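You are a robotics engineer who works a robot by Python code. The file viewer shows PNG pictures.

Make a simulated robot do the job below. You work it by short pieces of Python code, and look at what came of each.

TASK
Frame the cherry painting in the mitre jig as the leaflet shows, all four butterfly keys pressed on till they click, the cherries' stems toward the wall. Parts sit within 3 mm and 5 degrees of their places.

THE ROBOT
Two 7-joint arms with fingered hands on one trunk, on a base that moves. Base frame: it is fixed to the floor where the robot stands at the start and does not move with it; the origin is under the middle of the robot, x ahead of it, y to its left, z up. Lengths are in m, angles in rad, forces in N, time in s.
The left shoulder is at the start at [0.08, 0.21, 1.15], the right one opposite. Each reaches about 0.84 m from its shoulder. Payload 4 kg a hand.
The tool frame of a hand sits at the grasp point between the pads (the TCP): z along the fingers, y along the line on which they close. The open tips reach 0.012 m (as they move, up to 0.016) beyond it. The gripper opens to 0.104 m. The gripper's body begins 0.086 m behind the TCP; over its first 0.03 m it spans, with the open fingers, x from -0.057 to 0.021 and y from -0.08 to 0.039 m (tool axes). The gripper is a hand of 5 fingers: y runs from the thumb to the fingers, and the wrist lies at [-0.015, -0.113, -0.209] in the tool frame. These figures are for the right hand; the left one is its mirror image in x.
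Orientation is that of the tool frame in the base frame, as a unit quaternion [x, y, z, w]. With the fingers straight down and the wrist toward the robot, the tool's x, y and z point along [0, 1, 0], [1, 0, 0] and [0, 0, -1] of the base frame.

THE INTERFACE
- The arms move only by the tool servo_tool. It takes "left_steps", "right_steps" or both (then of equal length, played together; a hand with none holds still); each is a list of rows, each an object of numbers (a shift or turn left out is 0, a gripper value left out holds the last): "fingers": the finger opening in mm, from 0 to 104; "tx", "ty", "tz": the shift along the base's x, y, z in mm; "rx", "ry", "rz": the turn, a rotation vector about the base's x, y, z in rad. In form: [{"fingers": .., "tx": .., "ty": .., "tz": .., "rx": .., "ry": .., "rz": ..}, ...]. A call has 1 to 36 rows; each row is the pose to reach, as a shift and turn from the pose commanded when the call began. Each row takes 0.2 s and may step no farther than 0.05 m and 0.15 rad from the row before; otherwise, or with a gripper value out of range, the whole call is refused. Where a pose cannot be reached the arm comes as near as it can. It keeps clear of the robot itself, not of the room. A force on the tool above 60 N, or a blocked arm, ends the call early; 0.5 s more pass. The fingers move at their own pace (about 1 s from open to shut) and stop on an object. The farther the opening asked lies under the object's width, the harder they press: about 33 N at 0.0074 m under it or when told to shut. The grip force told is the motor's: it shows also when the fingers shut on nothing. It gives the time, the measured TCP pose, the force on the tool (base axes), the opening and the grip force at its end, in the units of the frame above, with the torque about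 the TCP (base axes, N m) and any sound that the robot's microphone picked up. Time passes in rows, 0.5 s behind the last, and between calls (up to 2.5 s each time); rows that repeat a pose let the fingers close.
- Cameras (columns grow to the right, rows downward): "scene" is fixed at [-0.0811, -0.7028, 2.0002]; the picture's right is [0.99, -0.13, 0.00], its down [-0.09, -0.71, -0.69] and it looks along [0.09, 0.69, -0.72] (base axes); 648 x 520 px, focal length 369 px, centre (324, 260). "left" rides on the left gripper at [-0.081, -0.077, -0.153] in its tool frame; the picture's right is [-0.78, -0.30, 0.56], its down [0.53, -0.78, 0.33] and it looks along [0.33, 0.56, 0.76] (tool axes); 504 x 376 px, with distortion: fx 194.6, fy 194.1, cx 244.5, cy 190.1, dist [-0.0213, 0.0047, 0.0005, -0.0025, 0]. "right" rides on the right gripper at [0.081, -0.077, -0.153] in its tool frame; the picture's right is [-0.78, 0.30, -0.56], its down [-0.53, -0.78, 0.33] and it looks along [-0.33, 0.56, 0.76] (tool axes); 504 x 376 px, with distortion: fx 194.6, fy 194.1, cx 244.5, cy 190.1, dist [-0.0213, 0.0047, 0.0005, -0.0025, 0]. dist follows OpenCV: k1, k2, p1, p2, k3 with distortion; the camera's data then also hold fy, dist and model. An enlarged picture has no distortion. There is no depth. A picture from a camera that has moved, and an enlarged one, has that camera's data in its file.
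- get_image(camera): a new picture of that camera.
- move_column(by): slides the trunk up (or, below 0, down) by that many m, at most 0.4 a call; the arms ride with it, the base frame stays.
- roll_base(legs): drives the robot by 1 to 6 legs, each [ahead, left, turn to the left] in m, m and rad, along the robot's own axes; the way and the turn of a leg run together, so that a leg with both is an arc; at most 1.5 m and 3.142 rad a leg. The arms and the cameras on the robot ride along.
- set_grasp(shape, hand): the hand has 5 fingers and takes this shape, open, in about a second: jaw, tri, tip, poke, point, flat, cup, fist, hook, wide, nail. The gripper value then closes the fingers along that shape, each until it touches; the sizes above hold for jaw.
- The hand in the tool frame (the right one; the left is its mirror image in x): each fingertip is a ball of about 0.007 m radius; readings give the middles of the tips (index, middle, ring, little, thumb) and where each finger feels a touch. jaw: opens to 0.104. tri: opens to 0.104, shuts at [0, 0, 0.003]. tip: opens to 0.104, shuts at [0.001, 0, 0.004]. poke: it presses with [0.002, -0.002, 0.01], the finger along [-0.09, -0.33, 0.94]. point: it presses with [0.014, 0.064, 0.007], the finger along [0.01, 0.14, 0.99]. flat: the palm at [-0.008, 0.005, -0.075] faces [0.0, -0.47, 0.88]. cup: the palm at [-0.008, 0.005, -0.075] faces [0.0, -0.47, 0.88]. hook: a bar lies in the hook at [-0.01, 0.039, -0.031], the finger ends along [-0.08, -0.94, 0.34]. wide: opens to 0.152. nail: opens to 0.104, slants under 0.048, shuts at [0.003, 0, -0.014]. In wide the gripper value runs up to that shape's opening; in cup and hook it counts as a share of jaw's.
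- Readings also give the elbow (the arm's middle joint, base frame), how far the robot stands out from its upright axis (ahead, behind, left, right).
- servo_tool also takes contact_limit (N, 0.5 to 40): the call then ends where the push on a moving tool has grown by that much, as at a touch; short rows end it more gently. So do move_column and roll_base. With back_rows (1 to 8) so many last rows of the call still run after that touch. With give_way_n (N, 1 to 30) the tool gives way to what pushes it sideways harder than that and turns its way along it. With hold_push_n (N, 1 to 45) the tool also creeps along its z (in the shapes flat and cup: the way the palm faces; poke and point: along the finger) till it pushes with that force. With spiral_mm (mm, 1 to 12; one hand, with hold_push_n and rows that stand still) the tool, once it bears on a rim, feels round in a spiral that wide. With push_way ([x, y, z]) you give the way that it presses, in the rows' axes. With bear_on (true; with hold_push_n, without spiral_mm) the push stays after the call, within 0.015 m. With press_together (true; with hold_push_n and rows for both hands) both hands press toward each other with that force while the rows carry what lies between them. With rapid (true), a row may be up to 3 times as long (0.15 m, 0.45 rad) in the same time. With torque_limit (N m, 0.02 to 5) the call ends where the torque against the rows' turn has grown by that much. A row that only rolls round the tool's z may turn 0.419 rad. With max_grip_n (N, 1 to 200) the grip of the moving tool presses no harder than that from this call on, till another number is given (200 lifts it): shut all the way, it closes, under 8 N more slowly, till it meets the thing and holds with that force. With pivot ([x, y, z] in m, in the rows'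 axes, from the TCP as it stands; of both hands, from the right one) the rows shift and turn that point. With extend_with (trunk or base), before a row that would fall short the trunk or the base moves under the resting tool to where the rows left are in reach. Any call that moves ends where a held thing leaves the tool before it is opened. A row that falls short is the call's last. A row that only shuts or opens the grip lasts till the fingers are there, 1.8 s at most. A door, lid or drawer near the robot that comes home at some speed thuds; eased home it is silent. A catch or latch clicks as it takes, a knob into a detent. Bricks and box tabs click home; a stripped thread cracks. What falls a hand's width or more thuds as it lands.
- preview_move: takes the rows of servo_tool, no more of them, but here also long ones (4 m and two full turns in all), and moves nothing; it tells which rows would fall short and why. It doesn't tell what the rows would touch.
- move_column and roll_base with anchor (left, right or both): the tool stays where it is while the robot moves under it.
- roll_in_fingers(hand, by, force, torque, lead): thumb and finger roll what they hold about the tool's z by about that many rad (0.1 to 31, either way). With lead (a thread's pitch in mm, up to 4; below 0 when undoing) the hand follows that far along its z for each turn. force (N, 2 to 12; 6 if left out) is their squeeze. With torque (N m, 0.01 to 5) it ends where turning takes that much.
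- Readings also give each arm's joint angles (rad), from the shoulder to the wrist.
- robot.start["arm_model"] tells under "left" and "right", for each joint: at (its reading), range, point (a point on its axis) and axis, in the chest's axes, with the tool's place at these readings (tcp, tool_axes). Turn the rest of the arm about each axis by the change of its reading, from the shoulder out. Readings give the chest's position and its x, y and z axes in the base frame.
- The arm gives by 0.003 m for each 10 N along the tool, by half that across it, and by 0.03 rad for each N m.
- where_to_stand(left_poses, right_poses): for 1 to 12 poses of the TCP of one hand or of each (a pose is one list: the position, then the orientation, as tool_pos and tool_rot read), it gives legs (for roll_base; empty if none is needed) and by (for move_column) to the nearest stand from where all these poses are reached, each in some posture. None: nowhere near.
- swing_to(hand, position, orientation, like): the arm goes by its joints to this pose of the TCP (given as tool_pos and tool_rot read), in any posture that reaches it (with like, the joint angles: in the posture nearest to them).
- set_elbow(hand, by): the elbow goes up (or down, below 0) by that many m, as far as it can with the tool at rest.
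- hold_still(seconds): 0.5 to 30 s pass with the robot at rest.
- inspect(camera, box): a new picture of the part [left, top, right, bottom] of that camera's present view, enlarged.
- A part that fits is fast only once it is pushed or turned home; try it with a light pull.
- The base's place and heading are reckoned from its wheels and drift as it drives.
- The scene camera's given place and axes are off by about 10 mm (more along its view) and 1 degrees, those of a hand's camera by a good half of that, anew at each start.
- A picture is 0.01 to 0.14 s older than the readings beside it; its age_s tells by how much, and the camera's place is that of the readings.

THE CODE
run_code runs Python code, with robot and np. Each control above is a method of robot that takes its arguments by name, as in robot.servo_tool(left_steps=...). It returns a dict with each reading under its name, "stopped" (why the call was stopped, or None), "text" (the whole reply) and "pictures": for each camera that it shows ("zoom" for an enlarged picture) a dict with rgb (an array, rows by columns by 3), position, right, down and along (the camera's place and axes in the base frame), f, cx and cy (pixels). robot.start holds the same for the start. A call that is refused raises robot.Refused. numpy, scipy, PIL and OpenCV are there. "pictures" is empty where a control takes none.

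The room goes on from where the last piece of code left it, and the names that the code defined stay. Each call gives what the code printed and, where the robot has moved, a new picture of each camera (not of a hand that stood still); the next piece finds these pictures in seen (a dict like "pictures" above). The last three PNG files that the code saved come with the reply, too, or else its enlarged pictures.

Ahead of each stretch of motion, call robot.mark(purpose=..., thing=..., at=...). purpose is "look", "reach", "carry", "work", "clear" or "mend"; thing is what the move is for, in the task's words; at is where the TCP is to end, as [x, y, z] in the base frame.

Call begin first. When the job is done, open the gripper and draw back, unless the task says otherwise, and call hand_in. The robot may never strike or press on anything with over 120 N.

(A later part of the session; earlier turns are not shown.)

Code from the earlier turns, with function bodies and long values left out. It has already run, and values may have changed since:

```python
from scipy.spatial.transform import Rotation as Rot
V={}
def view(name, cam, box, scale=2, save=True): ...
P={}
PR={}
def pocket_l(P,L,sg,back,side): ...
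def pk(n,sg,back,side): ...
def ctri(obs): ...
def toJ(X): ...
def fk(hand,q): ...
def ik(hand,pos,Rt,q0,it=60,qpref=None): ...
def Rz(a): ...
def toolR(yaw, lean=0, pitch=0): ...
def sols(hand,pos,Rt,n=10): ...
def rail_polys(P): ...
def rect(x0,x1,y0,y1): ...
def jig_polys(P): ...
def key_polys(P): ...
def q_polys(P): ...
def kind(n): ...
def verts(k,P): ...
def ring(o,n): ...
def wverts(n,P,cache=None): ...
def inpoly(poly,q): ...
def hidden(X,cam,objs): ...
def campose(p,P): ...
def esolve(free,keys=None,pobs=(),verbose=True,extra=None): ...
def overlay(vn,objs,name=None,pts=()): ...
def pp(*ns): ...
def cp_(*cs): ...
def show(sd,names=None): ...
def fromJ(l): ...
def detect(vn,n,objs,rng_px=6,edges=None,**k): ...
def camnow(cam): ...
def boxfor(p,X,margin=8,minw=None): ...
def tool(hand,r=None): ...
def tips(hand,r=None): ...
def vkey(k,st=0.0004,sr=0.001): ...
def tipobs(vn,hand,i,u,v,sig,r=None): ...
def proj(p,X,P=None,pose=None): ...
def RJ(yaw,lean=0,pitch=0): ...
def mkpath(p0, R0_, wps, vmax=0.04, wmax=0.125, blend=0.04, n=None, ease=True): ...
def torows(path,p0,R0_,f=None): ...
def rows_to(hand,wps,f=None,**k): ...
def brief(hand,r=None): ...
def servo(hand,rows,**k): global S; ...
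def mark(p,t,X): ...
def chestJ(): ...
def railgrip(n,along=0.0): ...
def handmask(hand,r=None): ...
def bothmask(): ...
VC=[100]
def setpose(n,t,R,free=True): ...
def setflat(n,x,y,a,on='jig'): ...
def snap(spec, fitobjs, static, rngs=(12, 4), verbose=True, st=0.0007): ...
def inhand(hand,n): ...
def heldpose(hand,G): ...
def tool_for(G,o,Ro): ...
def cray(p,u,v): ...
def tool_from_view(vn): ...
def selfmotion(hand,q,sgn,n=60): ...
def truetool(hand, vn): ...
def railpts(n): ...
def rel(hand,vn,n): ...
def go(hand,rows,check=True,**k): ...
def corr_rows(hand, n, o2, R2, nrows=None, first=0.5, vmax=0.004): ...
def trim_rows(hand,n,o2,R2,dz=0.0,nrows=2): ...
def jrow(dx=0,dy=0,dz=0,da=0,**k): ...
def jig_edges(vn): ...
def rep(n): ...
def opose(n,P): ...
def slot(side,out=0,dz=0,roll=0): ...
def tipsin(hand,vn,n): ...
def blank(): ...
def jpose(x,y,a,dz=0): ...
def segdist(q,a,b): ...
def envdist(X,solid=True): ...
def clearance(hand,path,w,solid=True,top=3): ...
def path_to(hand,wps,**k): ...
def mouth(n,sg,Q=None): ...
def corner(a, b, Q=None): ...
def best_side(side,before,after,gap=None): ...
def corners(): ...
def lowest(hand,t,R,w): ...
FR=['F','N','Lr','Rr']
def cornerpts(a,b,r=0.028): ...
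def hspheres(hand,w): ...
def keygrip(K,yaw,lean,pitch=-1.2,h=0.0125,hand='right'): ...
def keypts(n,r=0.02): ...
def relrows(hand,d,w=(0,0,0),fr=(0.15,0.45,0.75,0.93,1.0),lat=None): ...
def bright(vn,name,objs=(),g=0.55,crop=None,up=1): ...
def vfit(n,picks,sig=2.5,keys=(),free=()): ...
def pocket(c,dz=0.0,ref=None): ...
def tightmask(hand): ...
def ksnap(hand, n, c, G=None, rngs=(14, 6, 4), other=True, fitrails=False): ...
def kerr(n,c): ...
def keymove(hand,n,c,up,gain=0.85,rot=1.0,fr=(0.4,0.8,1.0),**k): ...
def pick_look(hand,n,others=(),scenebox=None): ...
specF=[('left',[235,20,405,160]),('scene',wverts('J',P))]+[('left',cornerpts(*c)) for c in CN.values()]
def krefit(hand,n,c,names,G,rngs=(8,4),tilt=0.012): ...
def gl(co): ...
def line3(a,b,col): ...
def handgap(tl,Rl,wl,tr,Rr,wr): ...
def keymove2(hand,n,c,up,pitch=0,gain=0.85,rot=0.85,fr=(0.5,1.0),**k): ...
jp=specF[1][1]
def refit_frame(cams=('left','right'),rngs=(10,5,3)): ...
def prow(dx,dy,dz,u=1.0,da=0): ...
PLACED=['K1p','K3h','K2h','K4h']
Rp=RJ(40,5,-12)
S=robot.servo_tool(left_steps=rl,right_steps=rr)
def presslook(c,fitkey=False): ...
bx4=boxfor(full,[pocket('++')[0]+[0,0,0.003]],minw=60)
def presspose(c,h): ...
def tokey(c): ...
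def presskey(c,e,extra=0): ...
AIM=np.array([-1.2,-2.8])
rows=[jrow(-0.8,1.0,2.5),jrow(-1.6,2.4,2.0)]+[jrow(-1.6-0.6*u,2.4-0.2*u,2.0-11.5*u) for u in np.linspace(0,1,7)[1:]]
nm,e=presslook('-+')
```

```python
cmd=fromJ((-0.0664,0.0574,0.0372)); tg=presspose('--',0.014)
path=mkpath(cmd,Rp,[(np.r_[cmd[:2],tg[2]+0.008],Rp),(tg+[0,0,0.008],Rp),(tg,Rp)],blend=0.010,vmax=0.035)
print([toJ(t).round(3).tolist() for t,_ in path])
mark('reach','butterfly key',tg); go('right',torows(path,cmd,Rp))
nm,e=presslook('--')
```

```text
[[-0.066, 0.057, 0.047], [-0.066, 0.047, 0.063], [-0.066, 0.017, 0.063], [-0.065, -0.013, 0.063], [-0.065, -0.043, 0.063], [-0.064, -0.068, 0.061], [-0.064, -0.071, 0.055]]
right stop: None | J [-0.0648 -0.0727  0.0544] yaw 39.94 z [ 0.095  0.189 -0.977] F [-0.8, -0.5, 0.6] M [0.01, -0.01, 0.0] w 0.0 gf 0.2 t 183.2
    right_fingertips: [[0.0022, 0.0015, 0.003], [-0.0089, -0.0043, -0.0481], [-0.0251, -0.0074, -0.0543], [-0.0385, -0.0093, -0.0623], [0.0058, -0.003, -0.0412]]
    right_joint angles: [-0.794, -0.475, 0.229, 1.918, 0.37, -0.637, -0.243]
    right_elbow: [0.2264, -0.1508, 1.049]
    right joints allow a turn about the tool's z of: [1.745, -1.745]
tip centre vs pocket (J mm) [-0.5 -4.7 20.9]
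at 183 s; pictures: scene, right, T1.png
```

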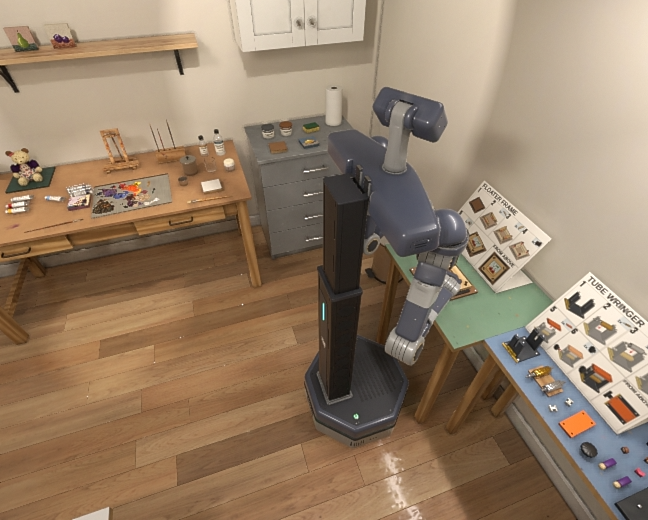

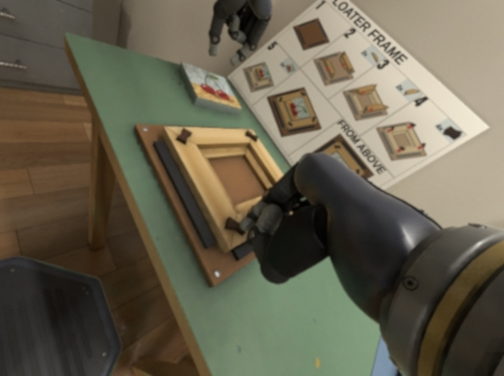

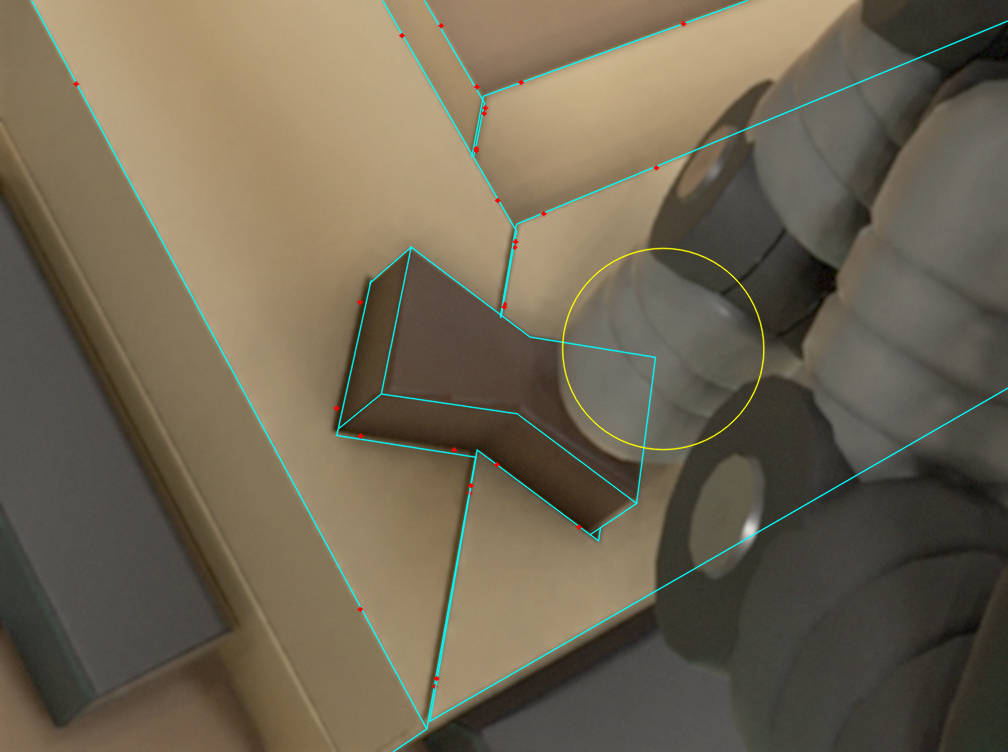

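```python
t_before=tool('right')[0].copy(); e0=e.copy()
presskey('--',e)
cmd=t_before+Rz(P['J_a'])@np.array([AIM[0]-e0[0]-0.9,AIM[1]-e0[1]-0.5,-(e0[2]-3.1)])/1000
nm,e=presslook('--'); bright(nm[0],'T1',[],g=0.55)
```

```text
right stop: None | J [-0.0651 -0.069   0.0442] yaw 40.09 z [ 0.103  0.202 -0.974] F [1.0, -1.9, 17.3] M [0.06, 0.0, 0.0] w 0.0 gf 0.0 t 185.4
    right_fingertips: [[0.0024, -0.0009, 0.0037], [-0.0089, -0.0043, -0.0481], [-0.0251, -0.0074, -0.0543], [-0.0385, -0.0093, -0.0623], [0.0058, -0.003, -0.0412]]
    right_touch: [[0.0033, 0.0025, 0.0104], -, -, -, -]
    right_joint angles: [-0.803, -0.468, 0.223, 1.878, 0.38, -0.588, -0.255]
    right_elbow: [0.2294, -0.146, 1.0494]
    right joints allow a turn about the tool's z of: [1.571, -1.222]
    heard: snap
HEARD ['heard: snap']
tip centre vs pocket (J mm) [-1.3 -2.4 10.8]
at 185 s; pictures: scene, right, T1.png
```

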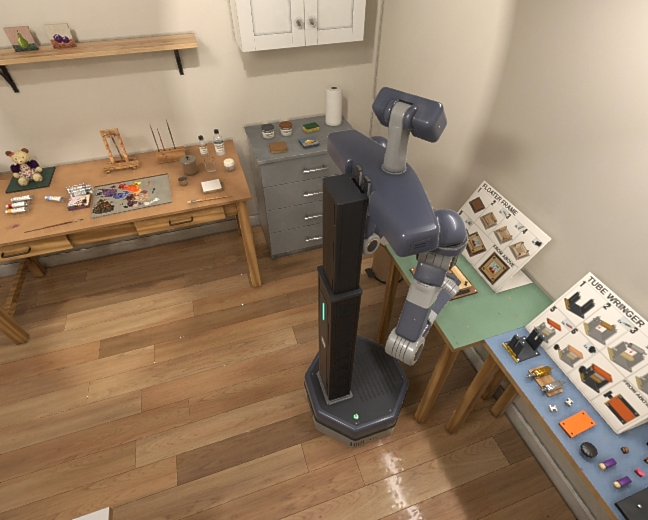

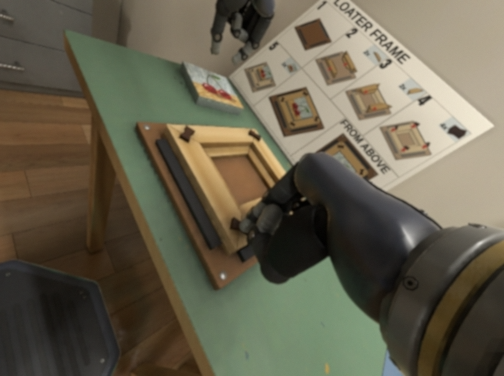

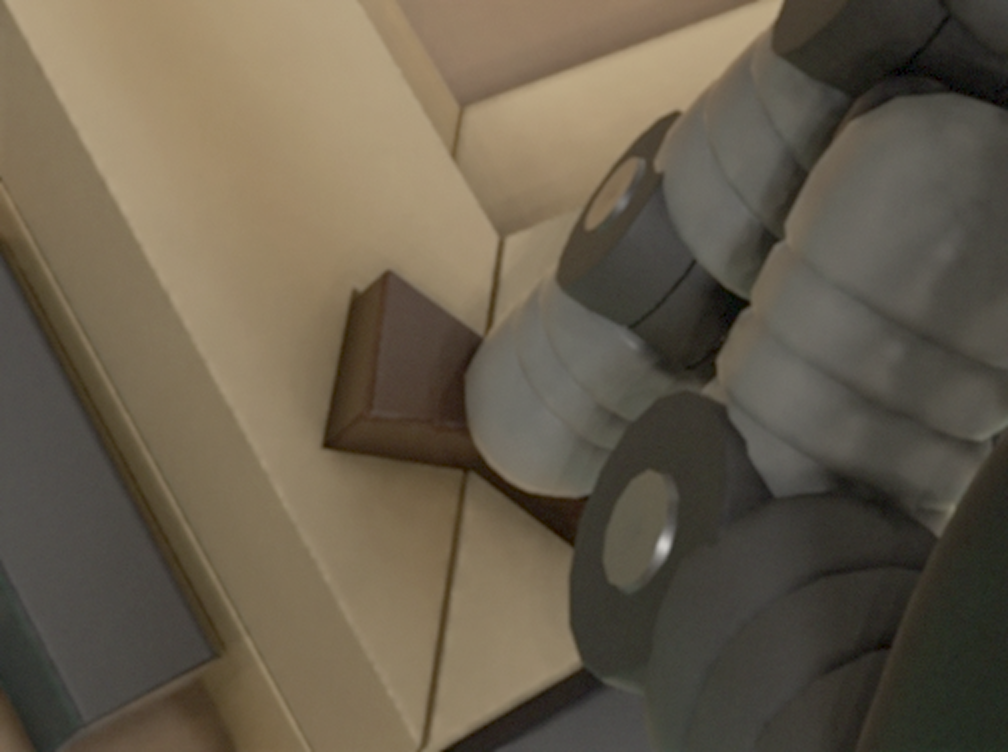

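```python
hr,Rhr=fromJ((-0.005,-0.185,0.105)),RJ(48,20,-8)
path=mkpath(cmd,Rp,[(cmd+[0,0,0.04],Rp),(hr,Rhr)],blend=0.02,vmax=0.035)
print(len(path),clearance('right',path,0,top=2),handgap(fromJ((0,0,0.04)),RJ(-90,0,0),104,hr,Rhr,0))
mark('clear','butterfly key',hr); go('right',torows(path,cmd,Rp))
mark('reach','cherry painting',opose('Q',P)[0]+[0,0,0.02])
r_=robot.set_grasp(shape='wide',hand='left'); S.update(r_); print(r_['stopped'],r_['left_fingertips'],r_['left_grip_width'])
refit_frame(cams=('right',),rngs=(10,5,3))
qp=wverts('Q',P)
setflat('Qb',P['Q_x'],P['Q_y'],P['Q_a'],'table')
snap([('left',qp),('left',specF[4][1]),('right',qp),('right',jp)],['Qb'],['J']+FR+PLACED,(12,6,4),True)
vs=[k_ for k_ in V if k_[1:-1]==str(VC[0])]; print(vs)
bright(vs[0],'T1',['Qb'],g=0.7); bright(vs[2],'T2',['Qb'],g=0.7); bright(vs[3],'T3',FR+PLACED,g=0.7)
```

```text
7 [(113.8, 'post1', 'palm3', 6), (153.8, 'post2', 'palm2', 6)] (99.5, 'iPIP', 'iDIP')
right stop: None | J [-0.0045 -0.1839  0.103 ] yaw 48.65 z [-0.178  0.318 -0.931] F [0.2, -0.3, -0.5] M [-0.01, 0.0, -0.02] w 0.0 gf 0.0 t 187.3
    right_fingertips: [[0.0024, 0.0002, 0.0024], [-0.0089, -0.0043, -0.0481], [-0.0251, -0.0074, -0.0543], [-0.0385, -0.0093, -0.0623], [0.0058, -0.003, -0.0412]]
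    right_joint angles: [-0.848, 0.101, 1.251, 1.709, 0.754, -1.737, -1.016]
    right_elbow: [0.3139, 0.01, 1.0091]
    right joints allow a turn about the tool's z of: [4.538, -0.349]
None [[-0.006, 0.0812, -0.0128], [0.0121, 0.0782, -0.0094], [0.0277, 0.0757, -0.0121], [0.0469, 0.0716, -0.03], [0.0016, -0.0829, -0.0143]] 0.1483
F J(mm) [82.77 -0.56 12.2 ] ang 90.04 tilt [0. 0.] sd [0.09, 0.17, 1.37]
N J(mm) [-82.35  -1.51  12.2 ] ang -89.80 tilt [0. 0.] sd [0.08, 0.15, 1.08]
Lr J(mm) [-0.28 81.78 12.2 ] ang -179.78 tilt [0. 0.] sd [0.14, 0.13, 2.06]
Rr J(mm) [  0.6 -83.2  12.2] ang 0.32 tilt [0. 0.] sd [0.09, 0.09, 1.34]
vr195 [ 0.67 -1.25  0.52  2.4  -0.58 -1.2 ]
shear,gap {('N', 'Rr'): (-0.36, 0.28), ('Rr', 'F'): (0.04, 0.16), ('F', 'Lr'): (-0.24, 0.84), ('Lr', 'N'): (-0.43, 0.7)}
edges {'L196a:Qb': (4, 0.3), 'L196a:J': (2, 1.9), 'L196b:J': (3, 1.0), 'L196b:F': (7, 0.7), 'L196b:Lr': (8, 1.5), 'L196b:K4h': (7, 1.2), 'R196c:Qb': (4, 0.4), 'R196c:F': (2, 0.7), 'R196c:Lr': (2, 0.7), 'R196c:K4h': (4, 2.9), 'R196d:J': (10, 0.9), 'R196d:F': (11, 0.7), 'R196d:N': (11, 0.6), 'R196d:Lr': (9, 0.7), 'R196d:Rr': (11, 0.7), 'R196d:K1p': (6, 1.6), 'R196d:K3h': (3, 2.5), 'R196d:K2h': (5, 0.5), 'R196d:K4h': (4, 1.8)}
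Qb J(mm) [ 74.25 211.36   0.  ] ang 81.49 tilt [0. 0.] sd [0.16, 0.18, 1.94]
vr196 [ 0.37 -0.8   1.1   0.63 -1.5  -1.72]
vl196 [ 1.09 -2.16 -0.25 -3.63  5.3  -0.45]
['L196a', 'L196b', 'R196c', 'R196d']
at 188 s; pictures: scene, right, left, T1.png, T2.png, T3.png
```

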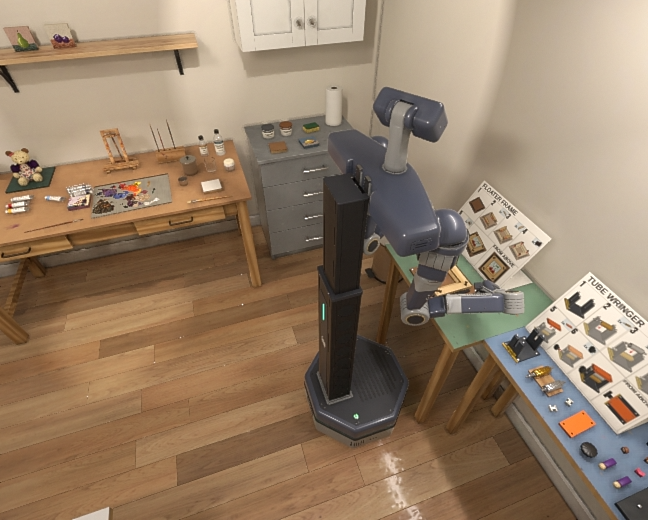

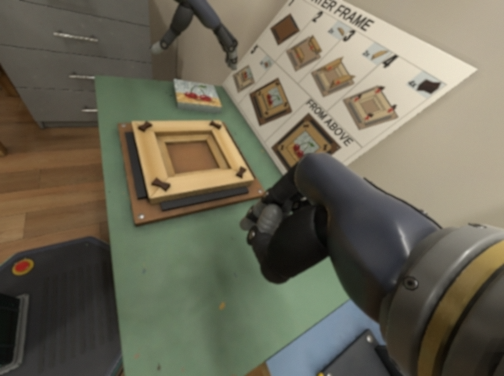

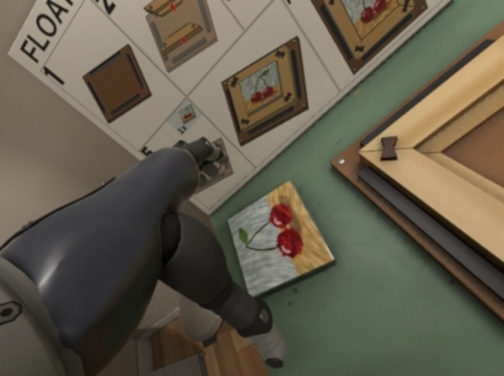

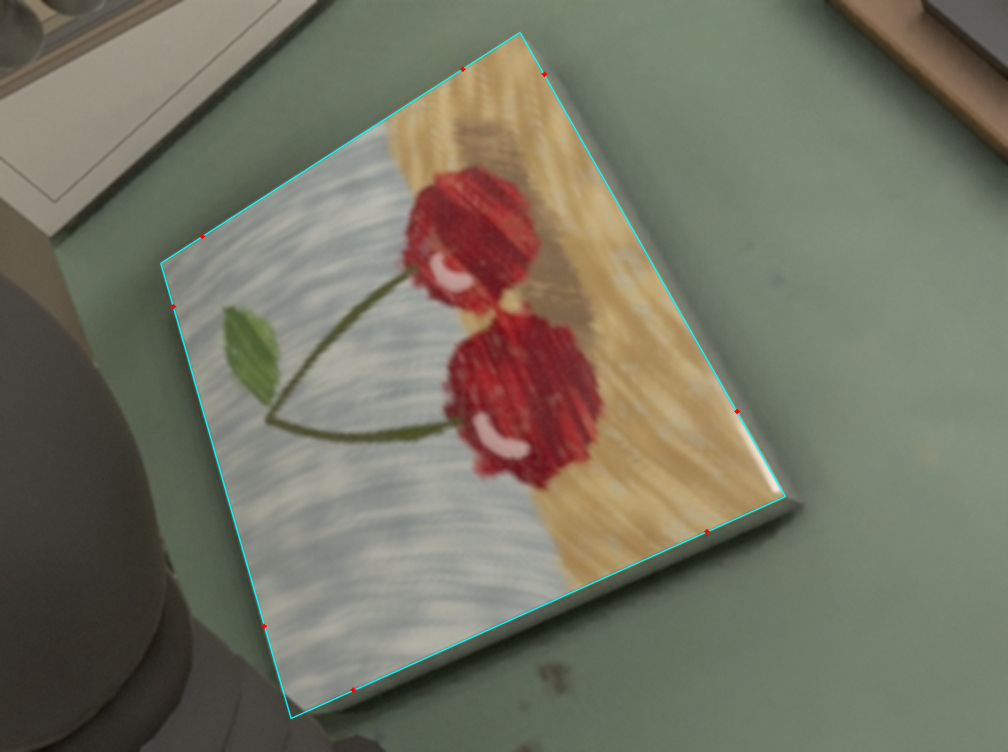

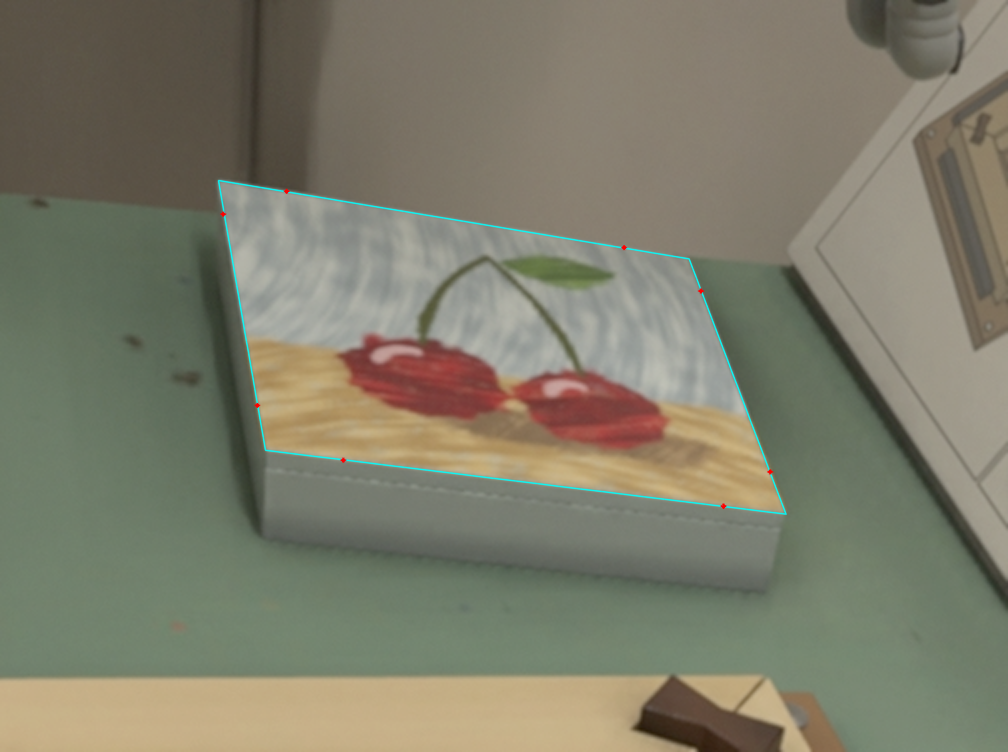

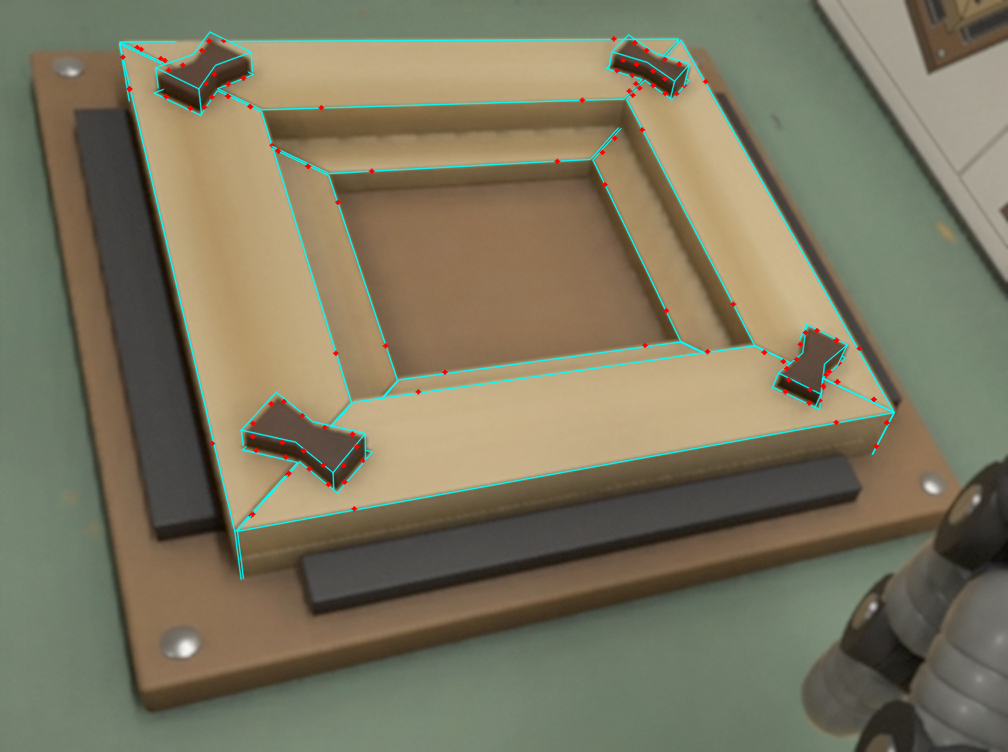

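```python
oq,Rq0=opose('Qb',P); aq=np.degrees(P['Qb_a']-P['J_a'])-90
Rg=RJ(aq,-4,-1); tg=oq+[0,0,0.014]-Rg@np.array([0.003,-0.0005,0.003]); print(toJ(tg),(Rz(-P['J_a'])@Rg).round(3))
tl,Rl=tool('left')
path=path_to('left',[(tg+[0,0,0.022],Rg)],vmax=0.018); rows=torows(path,tl,Rl); print(len(rows),clearance('left',[(tg,Rg)],116,top=2))
for i,r_ in enumerate(rows): r_['fingers']=max(116,148-14*(i+1))
mark('reach','cherry painting',tg); go('left',rows)
def qlook(n,fit=True,rngs=(14,6,4),stat=True):
    qp=wverts(n,P); spec=[('left',qp),('left',specF[4][1]),('right',qp),('right',jp)]
    snap(spec,[n],['J']+FR,rngs,False); vs=[k_ for k_ in V if k_[1:-1]==str(VC[0])]
    t,R=truetool('left',vs[0]); o,Ro=opose(n,P); T=np.array(S['left_fingertips'])@R.T+t
    print('tips in painting frame (x stems, y toward thumb)\n',((T-o)@Ro*1000).round(1))
    for vn,nn in ((vs[0],'T1'),(vs[2],'T2')):
        p=V[vn]; keep=p['rgb']; p['rgb']=(255*(keep/255.)**0.7).astype(np.uint8); overlay(vn,[n],nn,pts=[(x,0.007) for x in T[[0,1,2,4]]]); p['rgb']=keep
    return vs,(T-o)@Ro
vs,ti=qlook('Qb')
```

```text
[0.0743 0.2085 0.0172] [[ 0.149  0.989  0.007]
 [ 0.986 -0.148 -0.072]
 [-0.07   0.017 -0.997]]
5 [(15.2, 'leaf1', 'mDIP', 0), (224.8, 'wall', 'mDIP', 0)]
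left stop: None | J [0.0757 0.2076 0.0393] yaw -8.46 z [ 0.008 -0.07  -0.998] F [-0.3, 0.0, 0.4] M [0.04, -0.02, 0.01] w 0.1192 gf 1.2 t 189.7
    left_fingertips: [[-0.0063, 0.0645, -0.0013], [0.0104, 0.0651, 0.0002], [0.0275, 0.0659, -0.0025], [0.0423, 0.0614, -0.0222], [-0.0004, -0.0662, -0.0024]]
    left_joint angles: [1.403, -0.007, -1.079, 1.632, 0.377, -1.07, -0.538]
    left_elbow: [0.2118, 0.3803, 1.0096]
    left joints allow a turn about the tool's z of: [3.142, -1.047]
Qb J(mm) [ 74.14 211.72   0.  ] ang 81.58 tilt [0. 0.] sd [0.17, 0.22, 2.29]
vr197 [ 0.56 -1.17  0.37  2.44 -1.31 -1.34]
vl197 [ 0.47 -1.64 -0.77  0.71  2.21 -1.34]
tips in painting frame (x stems, y toward thumb)
 [[-11.1 -68.   41.8]
 [  5.4 -68.6  39.2]
 [ 22.7 -69.3  40.7]
 [ 38.8 -64.5  59.2]
 [ -5.5  62.7  40.1]]
at 190 s; pictures: scene, left, T1.png, T2.png
```

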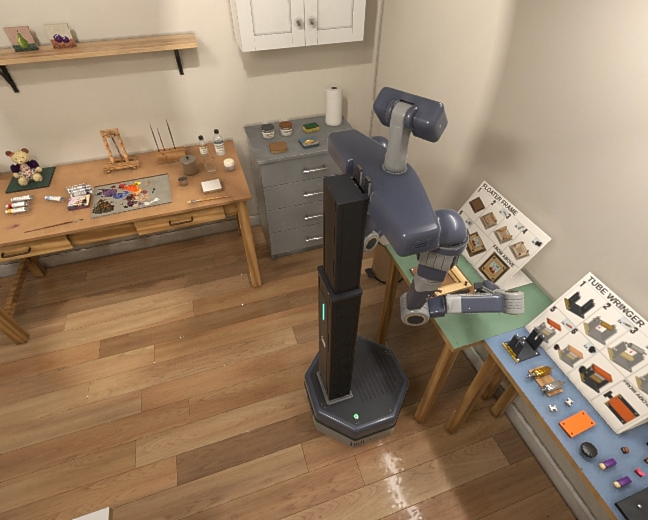

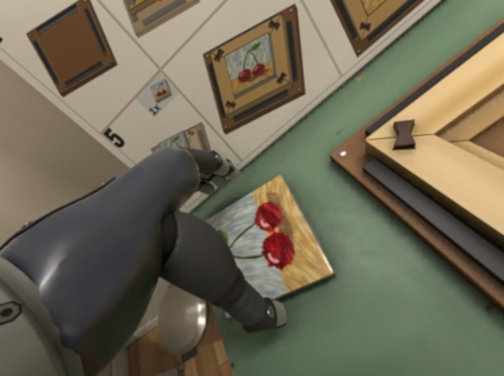

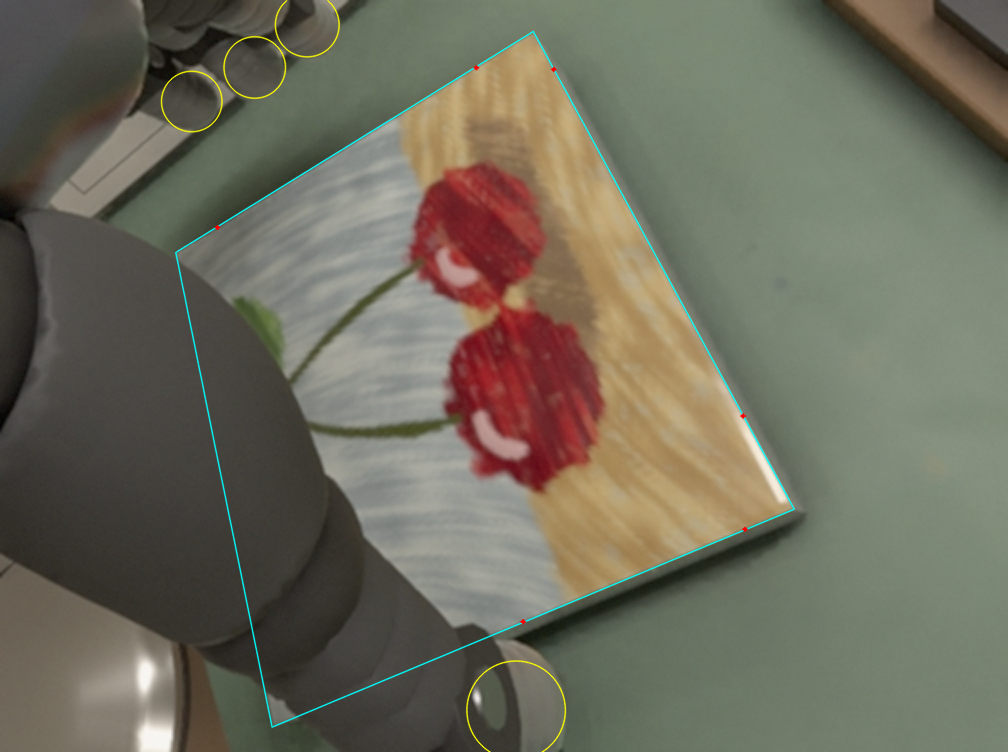

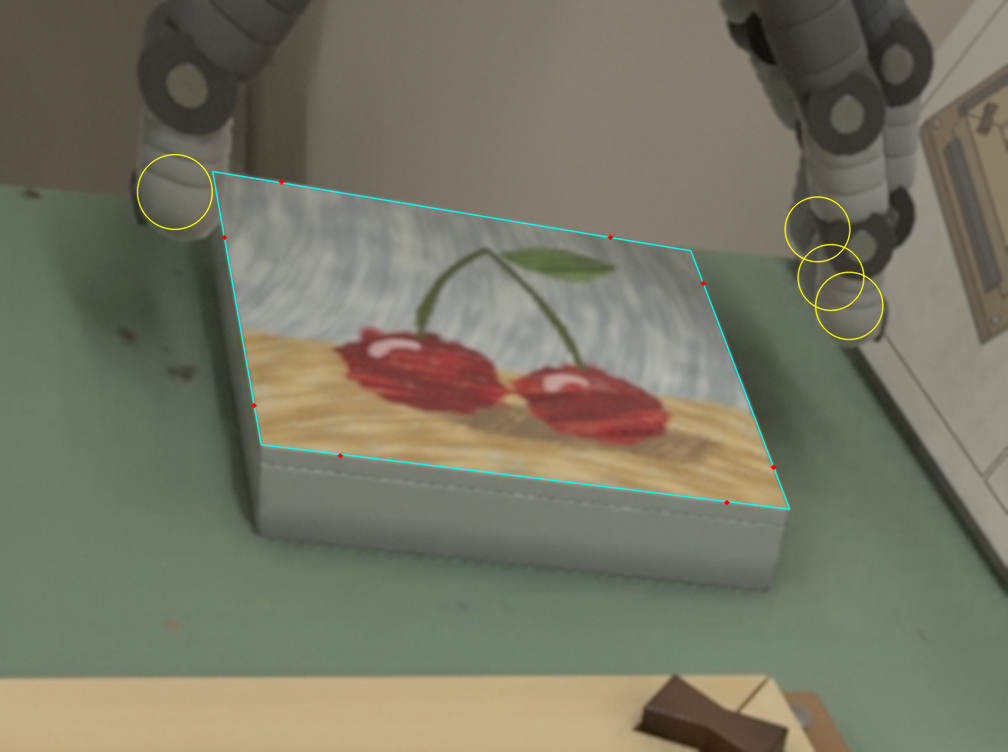

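```python
o_,Ro_=opose('Qb',P); d=Ro_@np.array([0.002,0.0028,-0.0218])
rows=relrows('left',d,(0,0,0),fr=(0.25,0.6,0.88,1.0))
rows[2]['fingers']=112; rows[3]['fingers']=112
mark('reach','cherry painting',tool('left')[0]+d); servo('left',rows)
vs,ti=qlook('Qb')
```

```text
left stop: None | J [0.0709 0.2097 0.0178] yaw -8.30 z [ 0.006 -0.071 -0.997] F [-0.4, 0.4, -0.8] M [0.02, 0.02, 0.04] w 0.1106 gf 0.1 t 191.0
    left_fingertips: [[-0.0061, 0.0629, 0.0011], [0.0108, 0.0631, 0.002], [0.0285, 0.0642, -0.0016], [0.0422, 0.0552, -0.0176], [0.0001, -0.0627, -0.0001]]
    left_joint angles: [1.412, -0.038, -1.049, 1.571, 0.387, -1.016, -0.614]
    left_elbow: [0.2117, 0.3702, 1.0084]
    left joints allow a turn about the tool's z of: [2.967, -1.222]
Qb J(mm) [ 74.32 211.82   0.  ] ang 81.61 tilt [0. 0.] sd [0.17, 0.24, 2.47]
vr198 [ 0.54 -1.2   0.19  2.64 -1.3  -1.5 ]
vl198 [ 2.69 -2.38 -0.47  0.9   2.66  0.57]
tips in painting frame (x stems, y toward thumb)
 [[ -9.5 -62.6  17.3]
 [  7.3 -62.8  15.3]
 [ 25.2 -63.8  17.7]
 [ 40.  -54.5  32.6]
 [ -3.5  63.   16. ]]
at 191 s; pictures: scene, left, T1.png, T2.png
```

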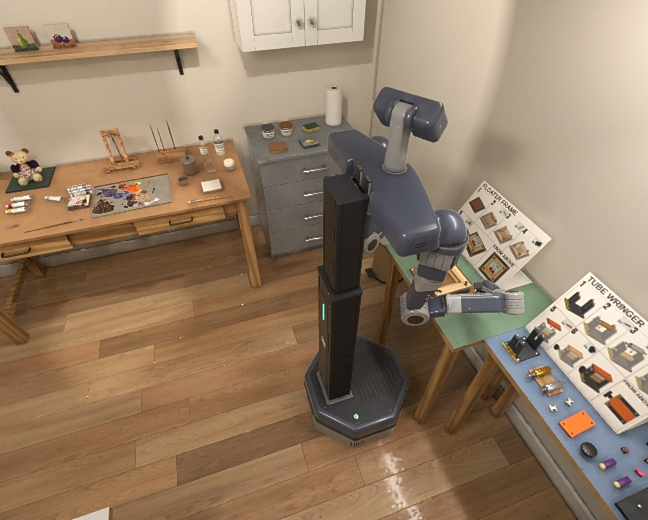

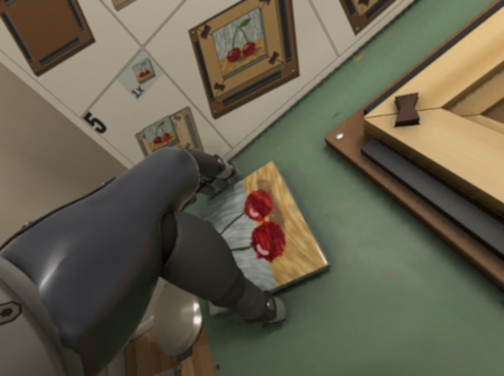

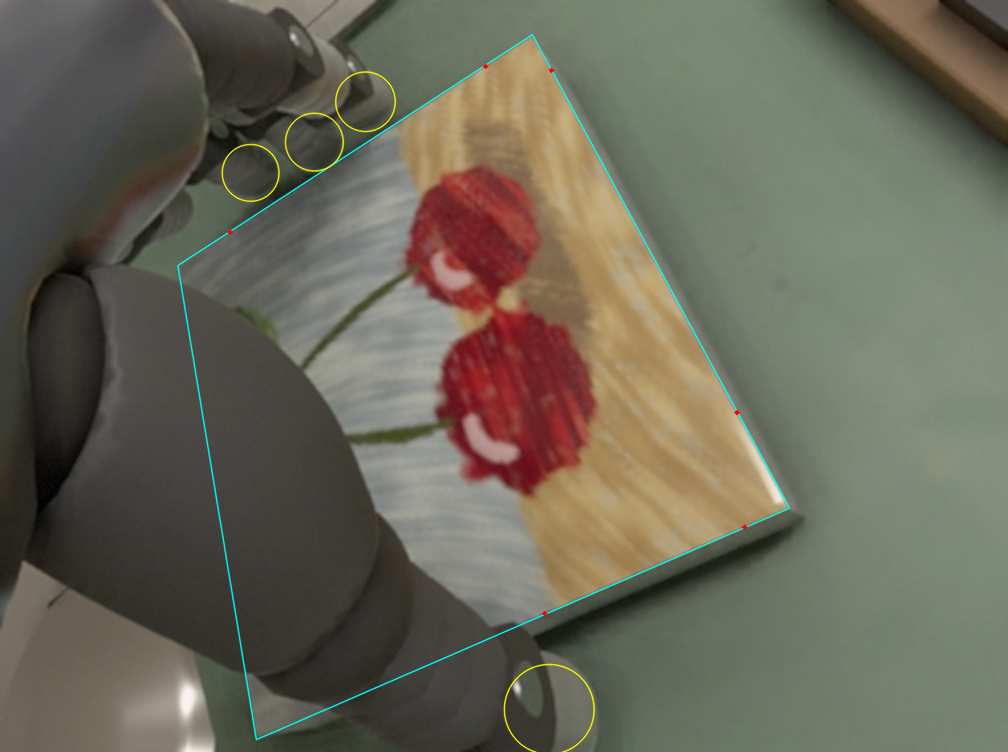

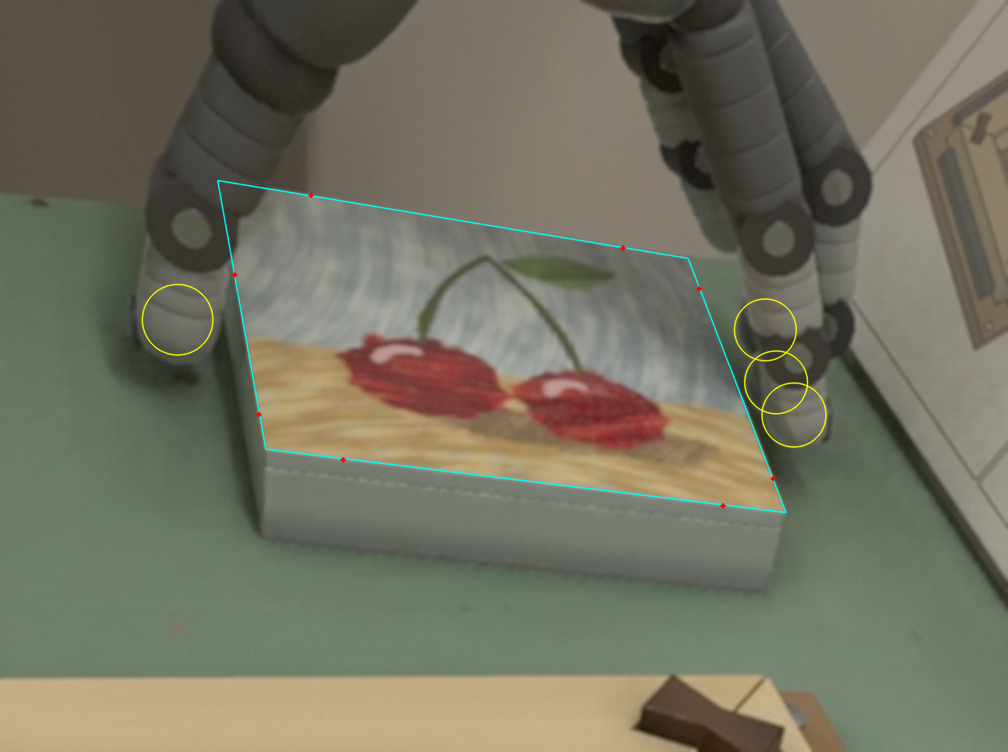

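```python
servo('left',[jrow(0,0,-1.2),jrow(0,0,-1.2,fingers=102),jrow(0,0,-1.2,fingers=93),jrow(0,0,-1.2,fingers=93)],max_grip_n=10)
vs,ti=qlook('Qb',rngs=(10,5,3))
G=rel('left',vs[0],'Qb'); print(G[0]*1000)
```

```text
left stop: None | J [0.0748 0.2105 0.017 ] yaw -8.22 z [ 0.008 -0.067 -0.998] F [0.5, 0.4, 3.3] M [0.02, 0.16, -0.04] w 0.1005 gf 9.8 t 192.7
    left_fingertips: [[-0.0064, 0.0569, 0.0034], [0.011, 0.0566, 0.0036], [0.0283, 0.0568, -0.0002], [0.0436, 0.0517, -0.0158], [-0.0003, -0.0574, 0.0025]]
    left_touch: [[-0.006, 0.0514, -0.0007], [0.0111, 0.051, 0.0042], [0.0272, 0.0517, -0.0002], -, [0.0004, -0.0501, -0.0028]]
    left_joint angles: [1.408, -0.03, -1.054, 1.566, 0.391, -1.012, -0.604]
    left_elbow: [0.2149, 0.3731, 1.0097]
    left joints allow a turn about the tool's z of: [2.967, -1.047]
Qb J(mm) [ 76.23 211.26   0.  ] ang 81.98 tilt [0. 0.] sd [0.2, 0.21, 2.82]
vr199 [ 0.51 -1.01  0.3   2.32 -1.1  -1.61]
vl199 [ 1.16 -1.17  0.2   0.95  0.45 -0.91]
tips in painting frame (x stems, y toward thumb)
 [[-10.  -55.8  14.3]
 [  7.4 -55.6  12.9]
 [ 24.9 -55.8  15.5]
 [ 41.3 -50.5  29.9]
 [ -3.4  58.5  12.8]]
[ 4.2741  0.8212 16.0308]
at 193 s; pictures: scene, left, T1.png, T2.png
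```

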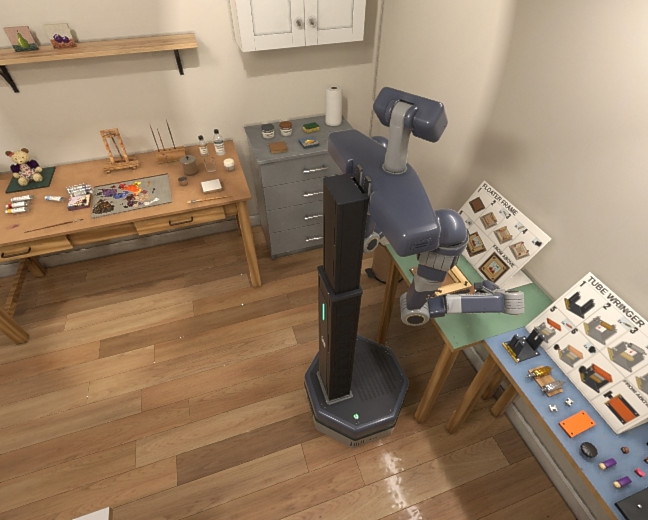

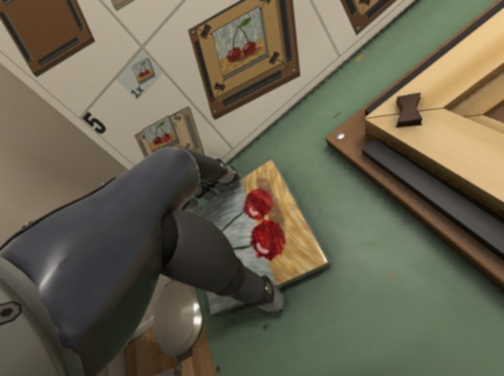

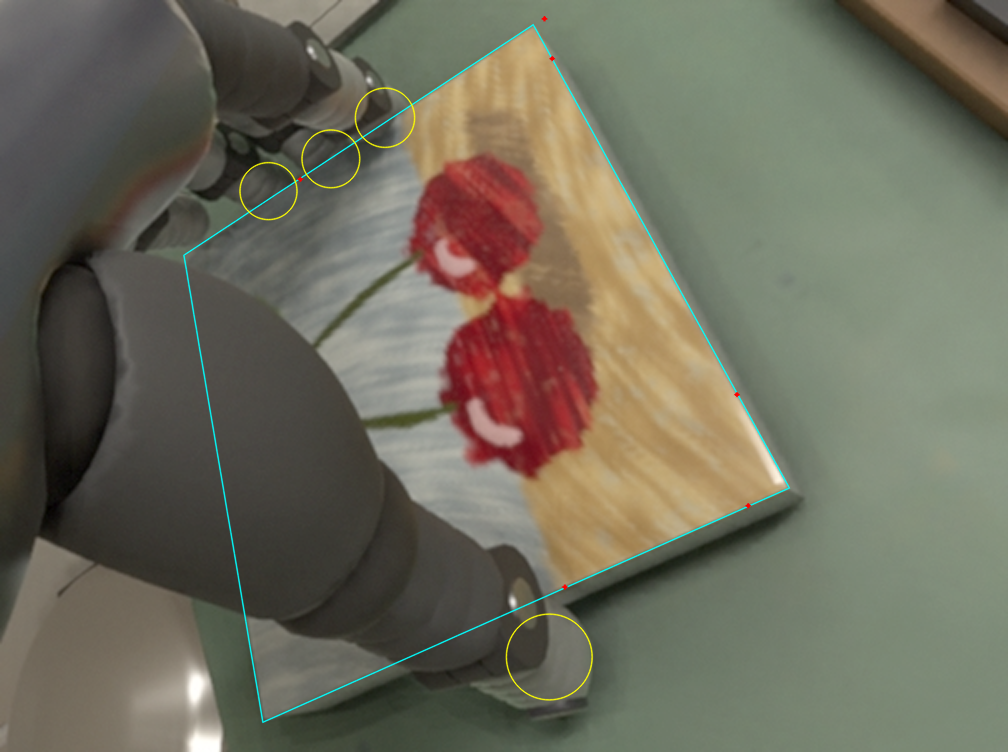

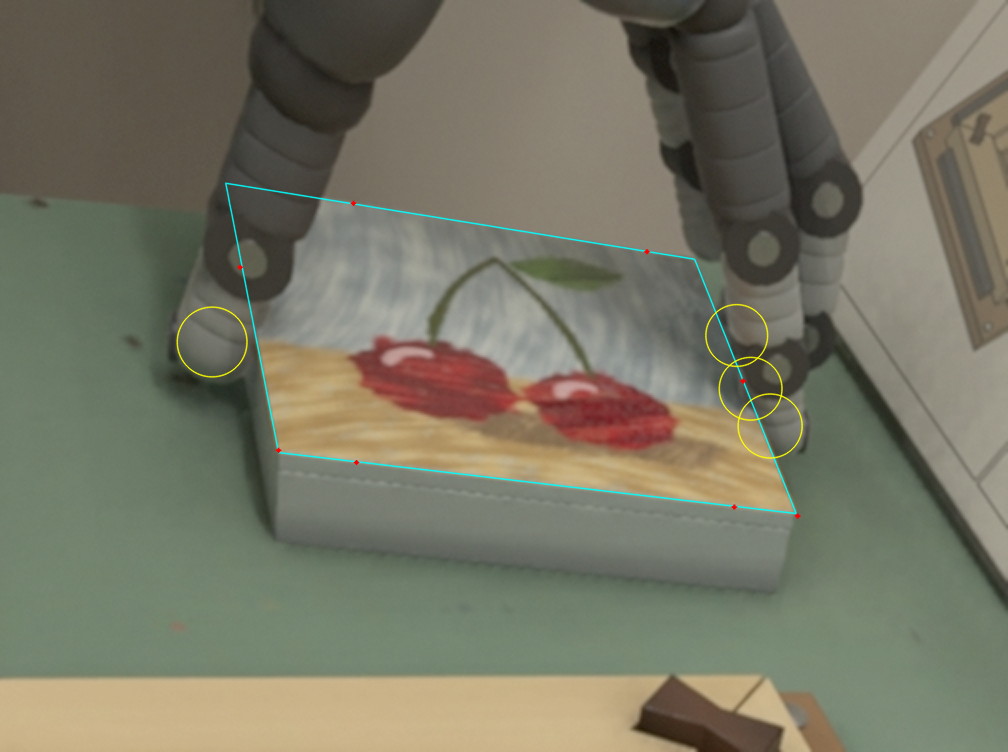

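```python
mark('carry','cherry painting',tool('left')[0]+[0,0,0.01])
servo('left',[jrow(-0.5,0,3),jrow(-1.5,0,7),jrow(-2,0,11)])
o_,Ro_=heldpose('left',G); setpose('Qh',o_,Ro_)
for q_ in ('rx','ry'): PR['Qh_'+q_]=(P['Qh_'+q_],0.05)
vs,ti=qlook('Qh',rngs=(24,12,5,3))
G2=rel('left',vs[0],'Qh'); print(G2[0]*1000,np.degrees(Rot.from_matrix(G2[1]@G[1].T).as_rotvec()))
```

```text
left stop: None | J [0.071  0.2107 0.0302] yaw -8.63 z [ 0.005 -0.067 -0.998] F [0.2, -0.5, 7.7] M [-0.03, 0.38, 0.02] w 0.0952 gf 8.4 t 193.8
    left_fingertips: [[-0.0059, 0.054, 0.0041], [0.0112, 0.0538, 0.0037], [0.0279, 0.0549, 0.0003], [0.0436, 0.0517, -0.0158], [0.0003, -0.0497, 0.0043]]
    left_touch: [[-0.0055, 0.0479, 0.0001], [0.0115, 0.048, 0.0047], -, -, [-0.0002, -0.0486, 0.0098]]
    left_joint angles: [1.405, -0.028, -1.047, 1.611, 0.384, -1.059, -0.59]
    left_elbow: [0.2141, 0.3732, 1.0102]
    left joints allow a turn about the tool's z of: [3.142, -1.222]
Qh J(mm) [ 72.8  211.62   7.06] ang 81.96 tilt [-6.65  0.02] sd [1.12, 0.32, 4.62, 2.09, 34.47, 9.81]
vr200 [-0.18 -1.49 -0.45  0.92  0.66 -1.59]
vl200 [ 1.66 -1.01 -0.9  -0.46  2.03  0.03]
tips in painting frame (x stems, y toward thumb)
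 [[ -9.4 -55.7  13.9]
 [  7.7 -55.6  13.2]
 [ 24.6 -57.1  15.3]
 [ 41.3 -55.6  30.5]
 [ -2.3  47.4  24.1]]
[ 4.357  -0.062  23.0713] [-6.9747  0.0137  0.1547]
at 194 s; pictures: scene, left, T1.png, T2.png
```

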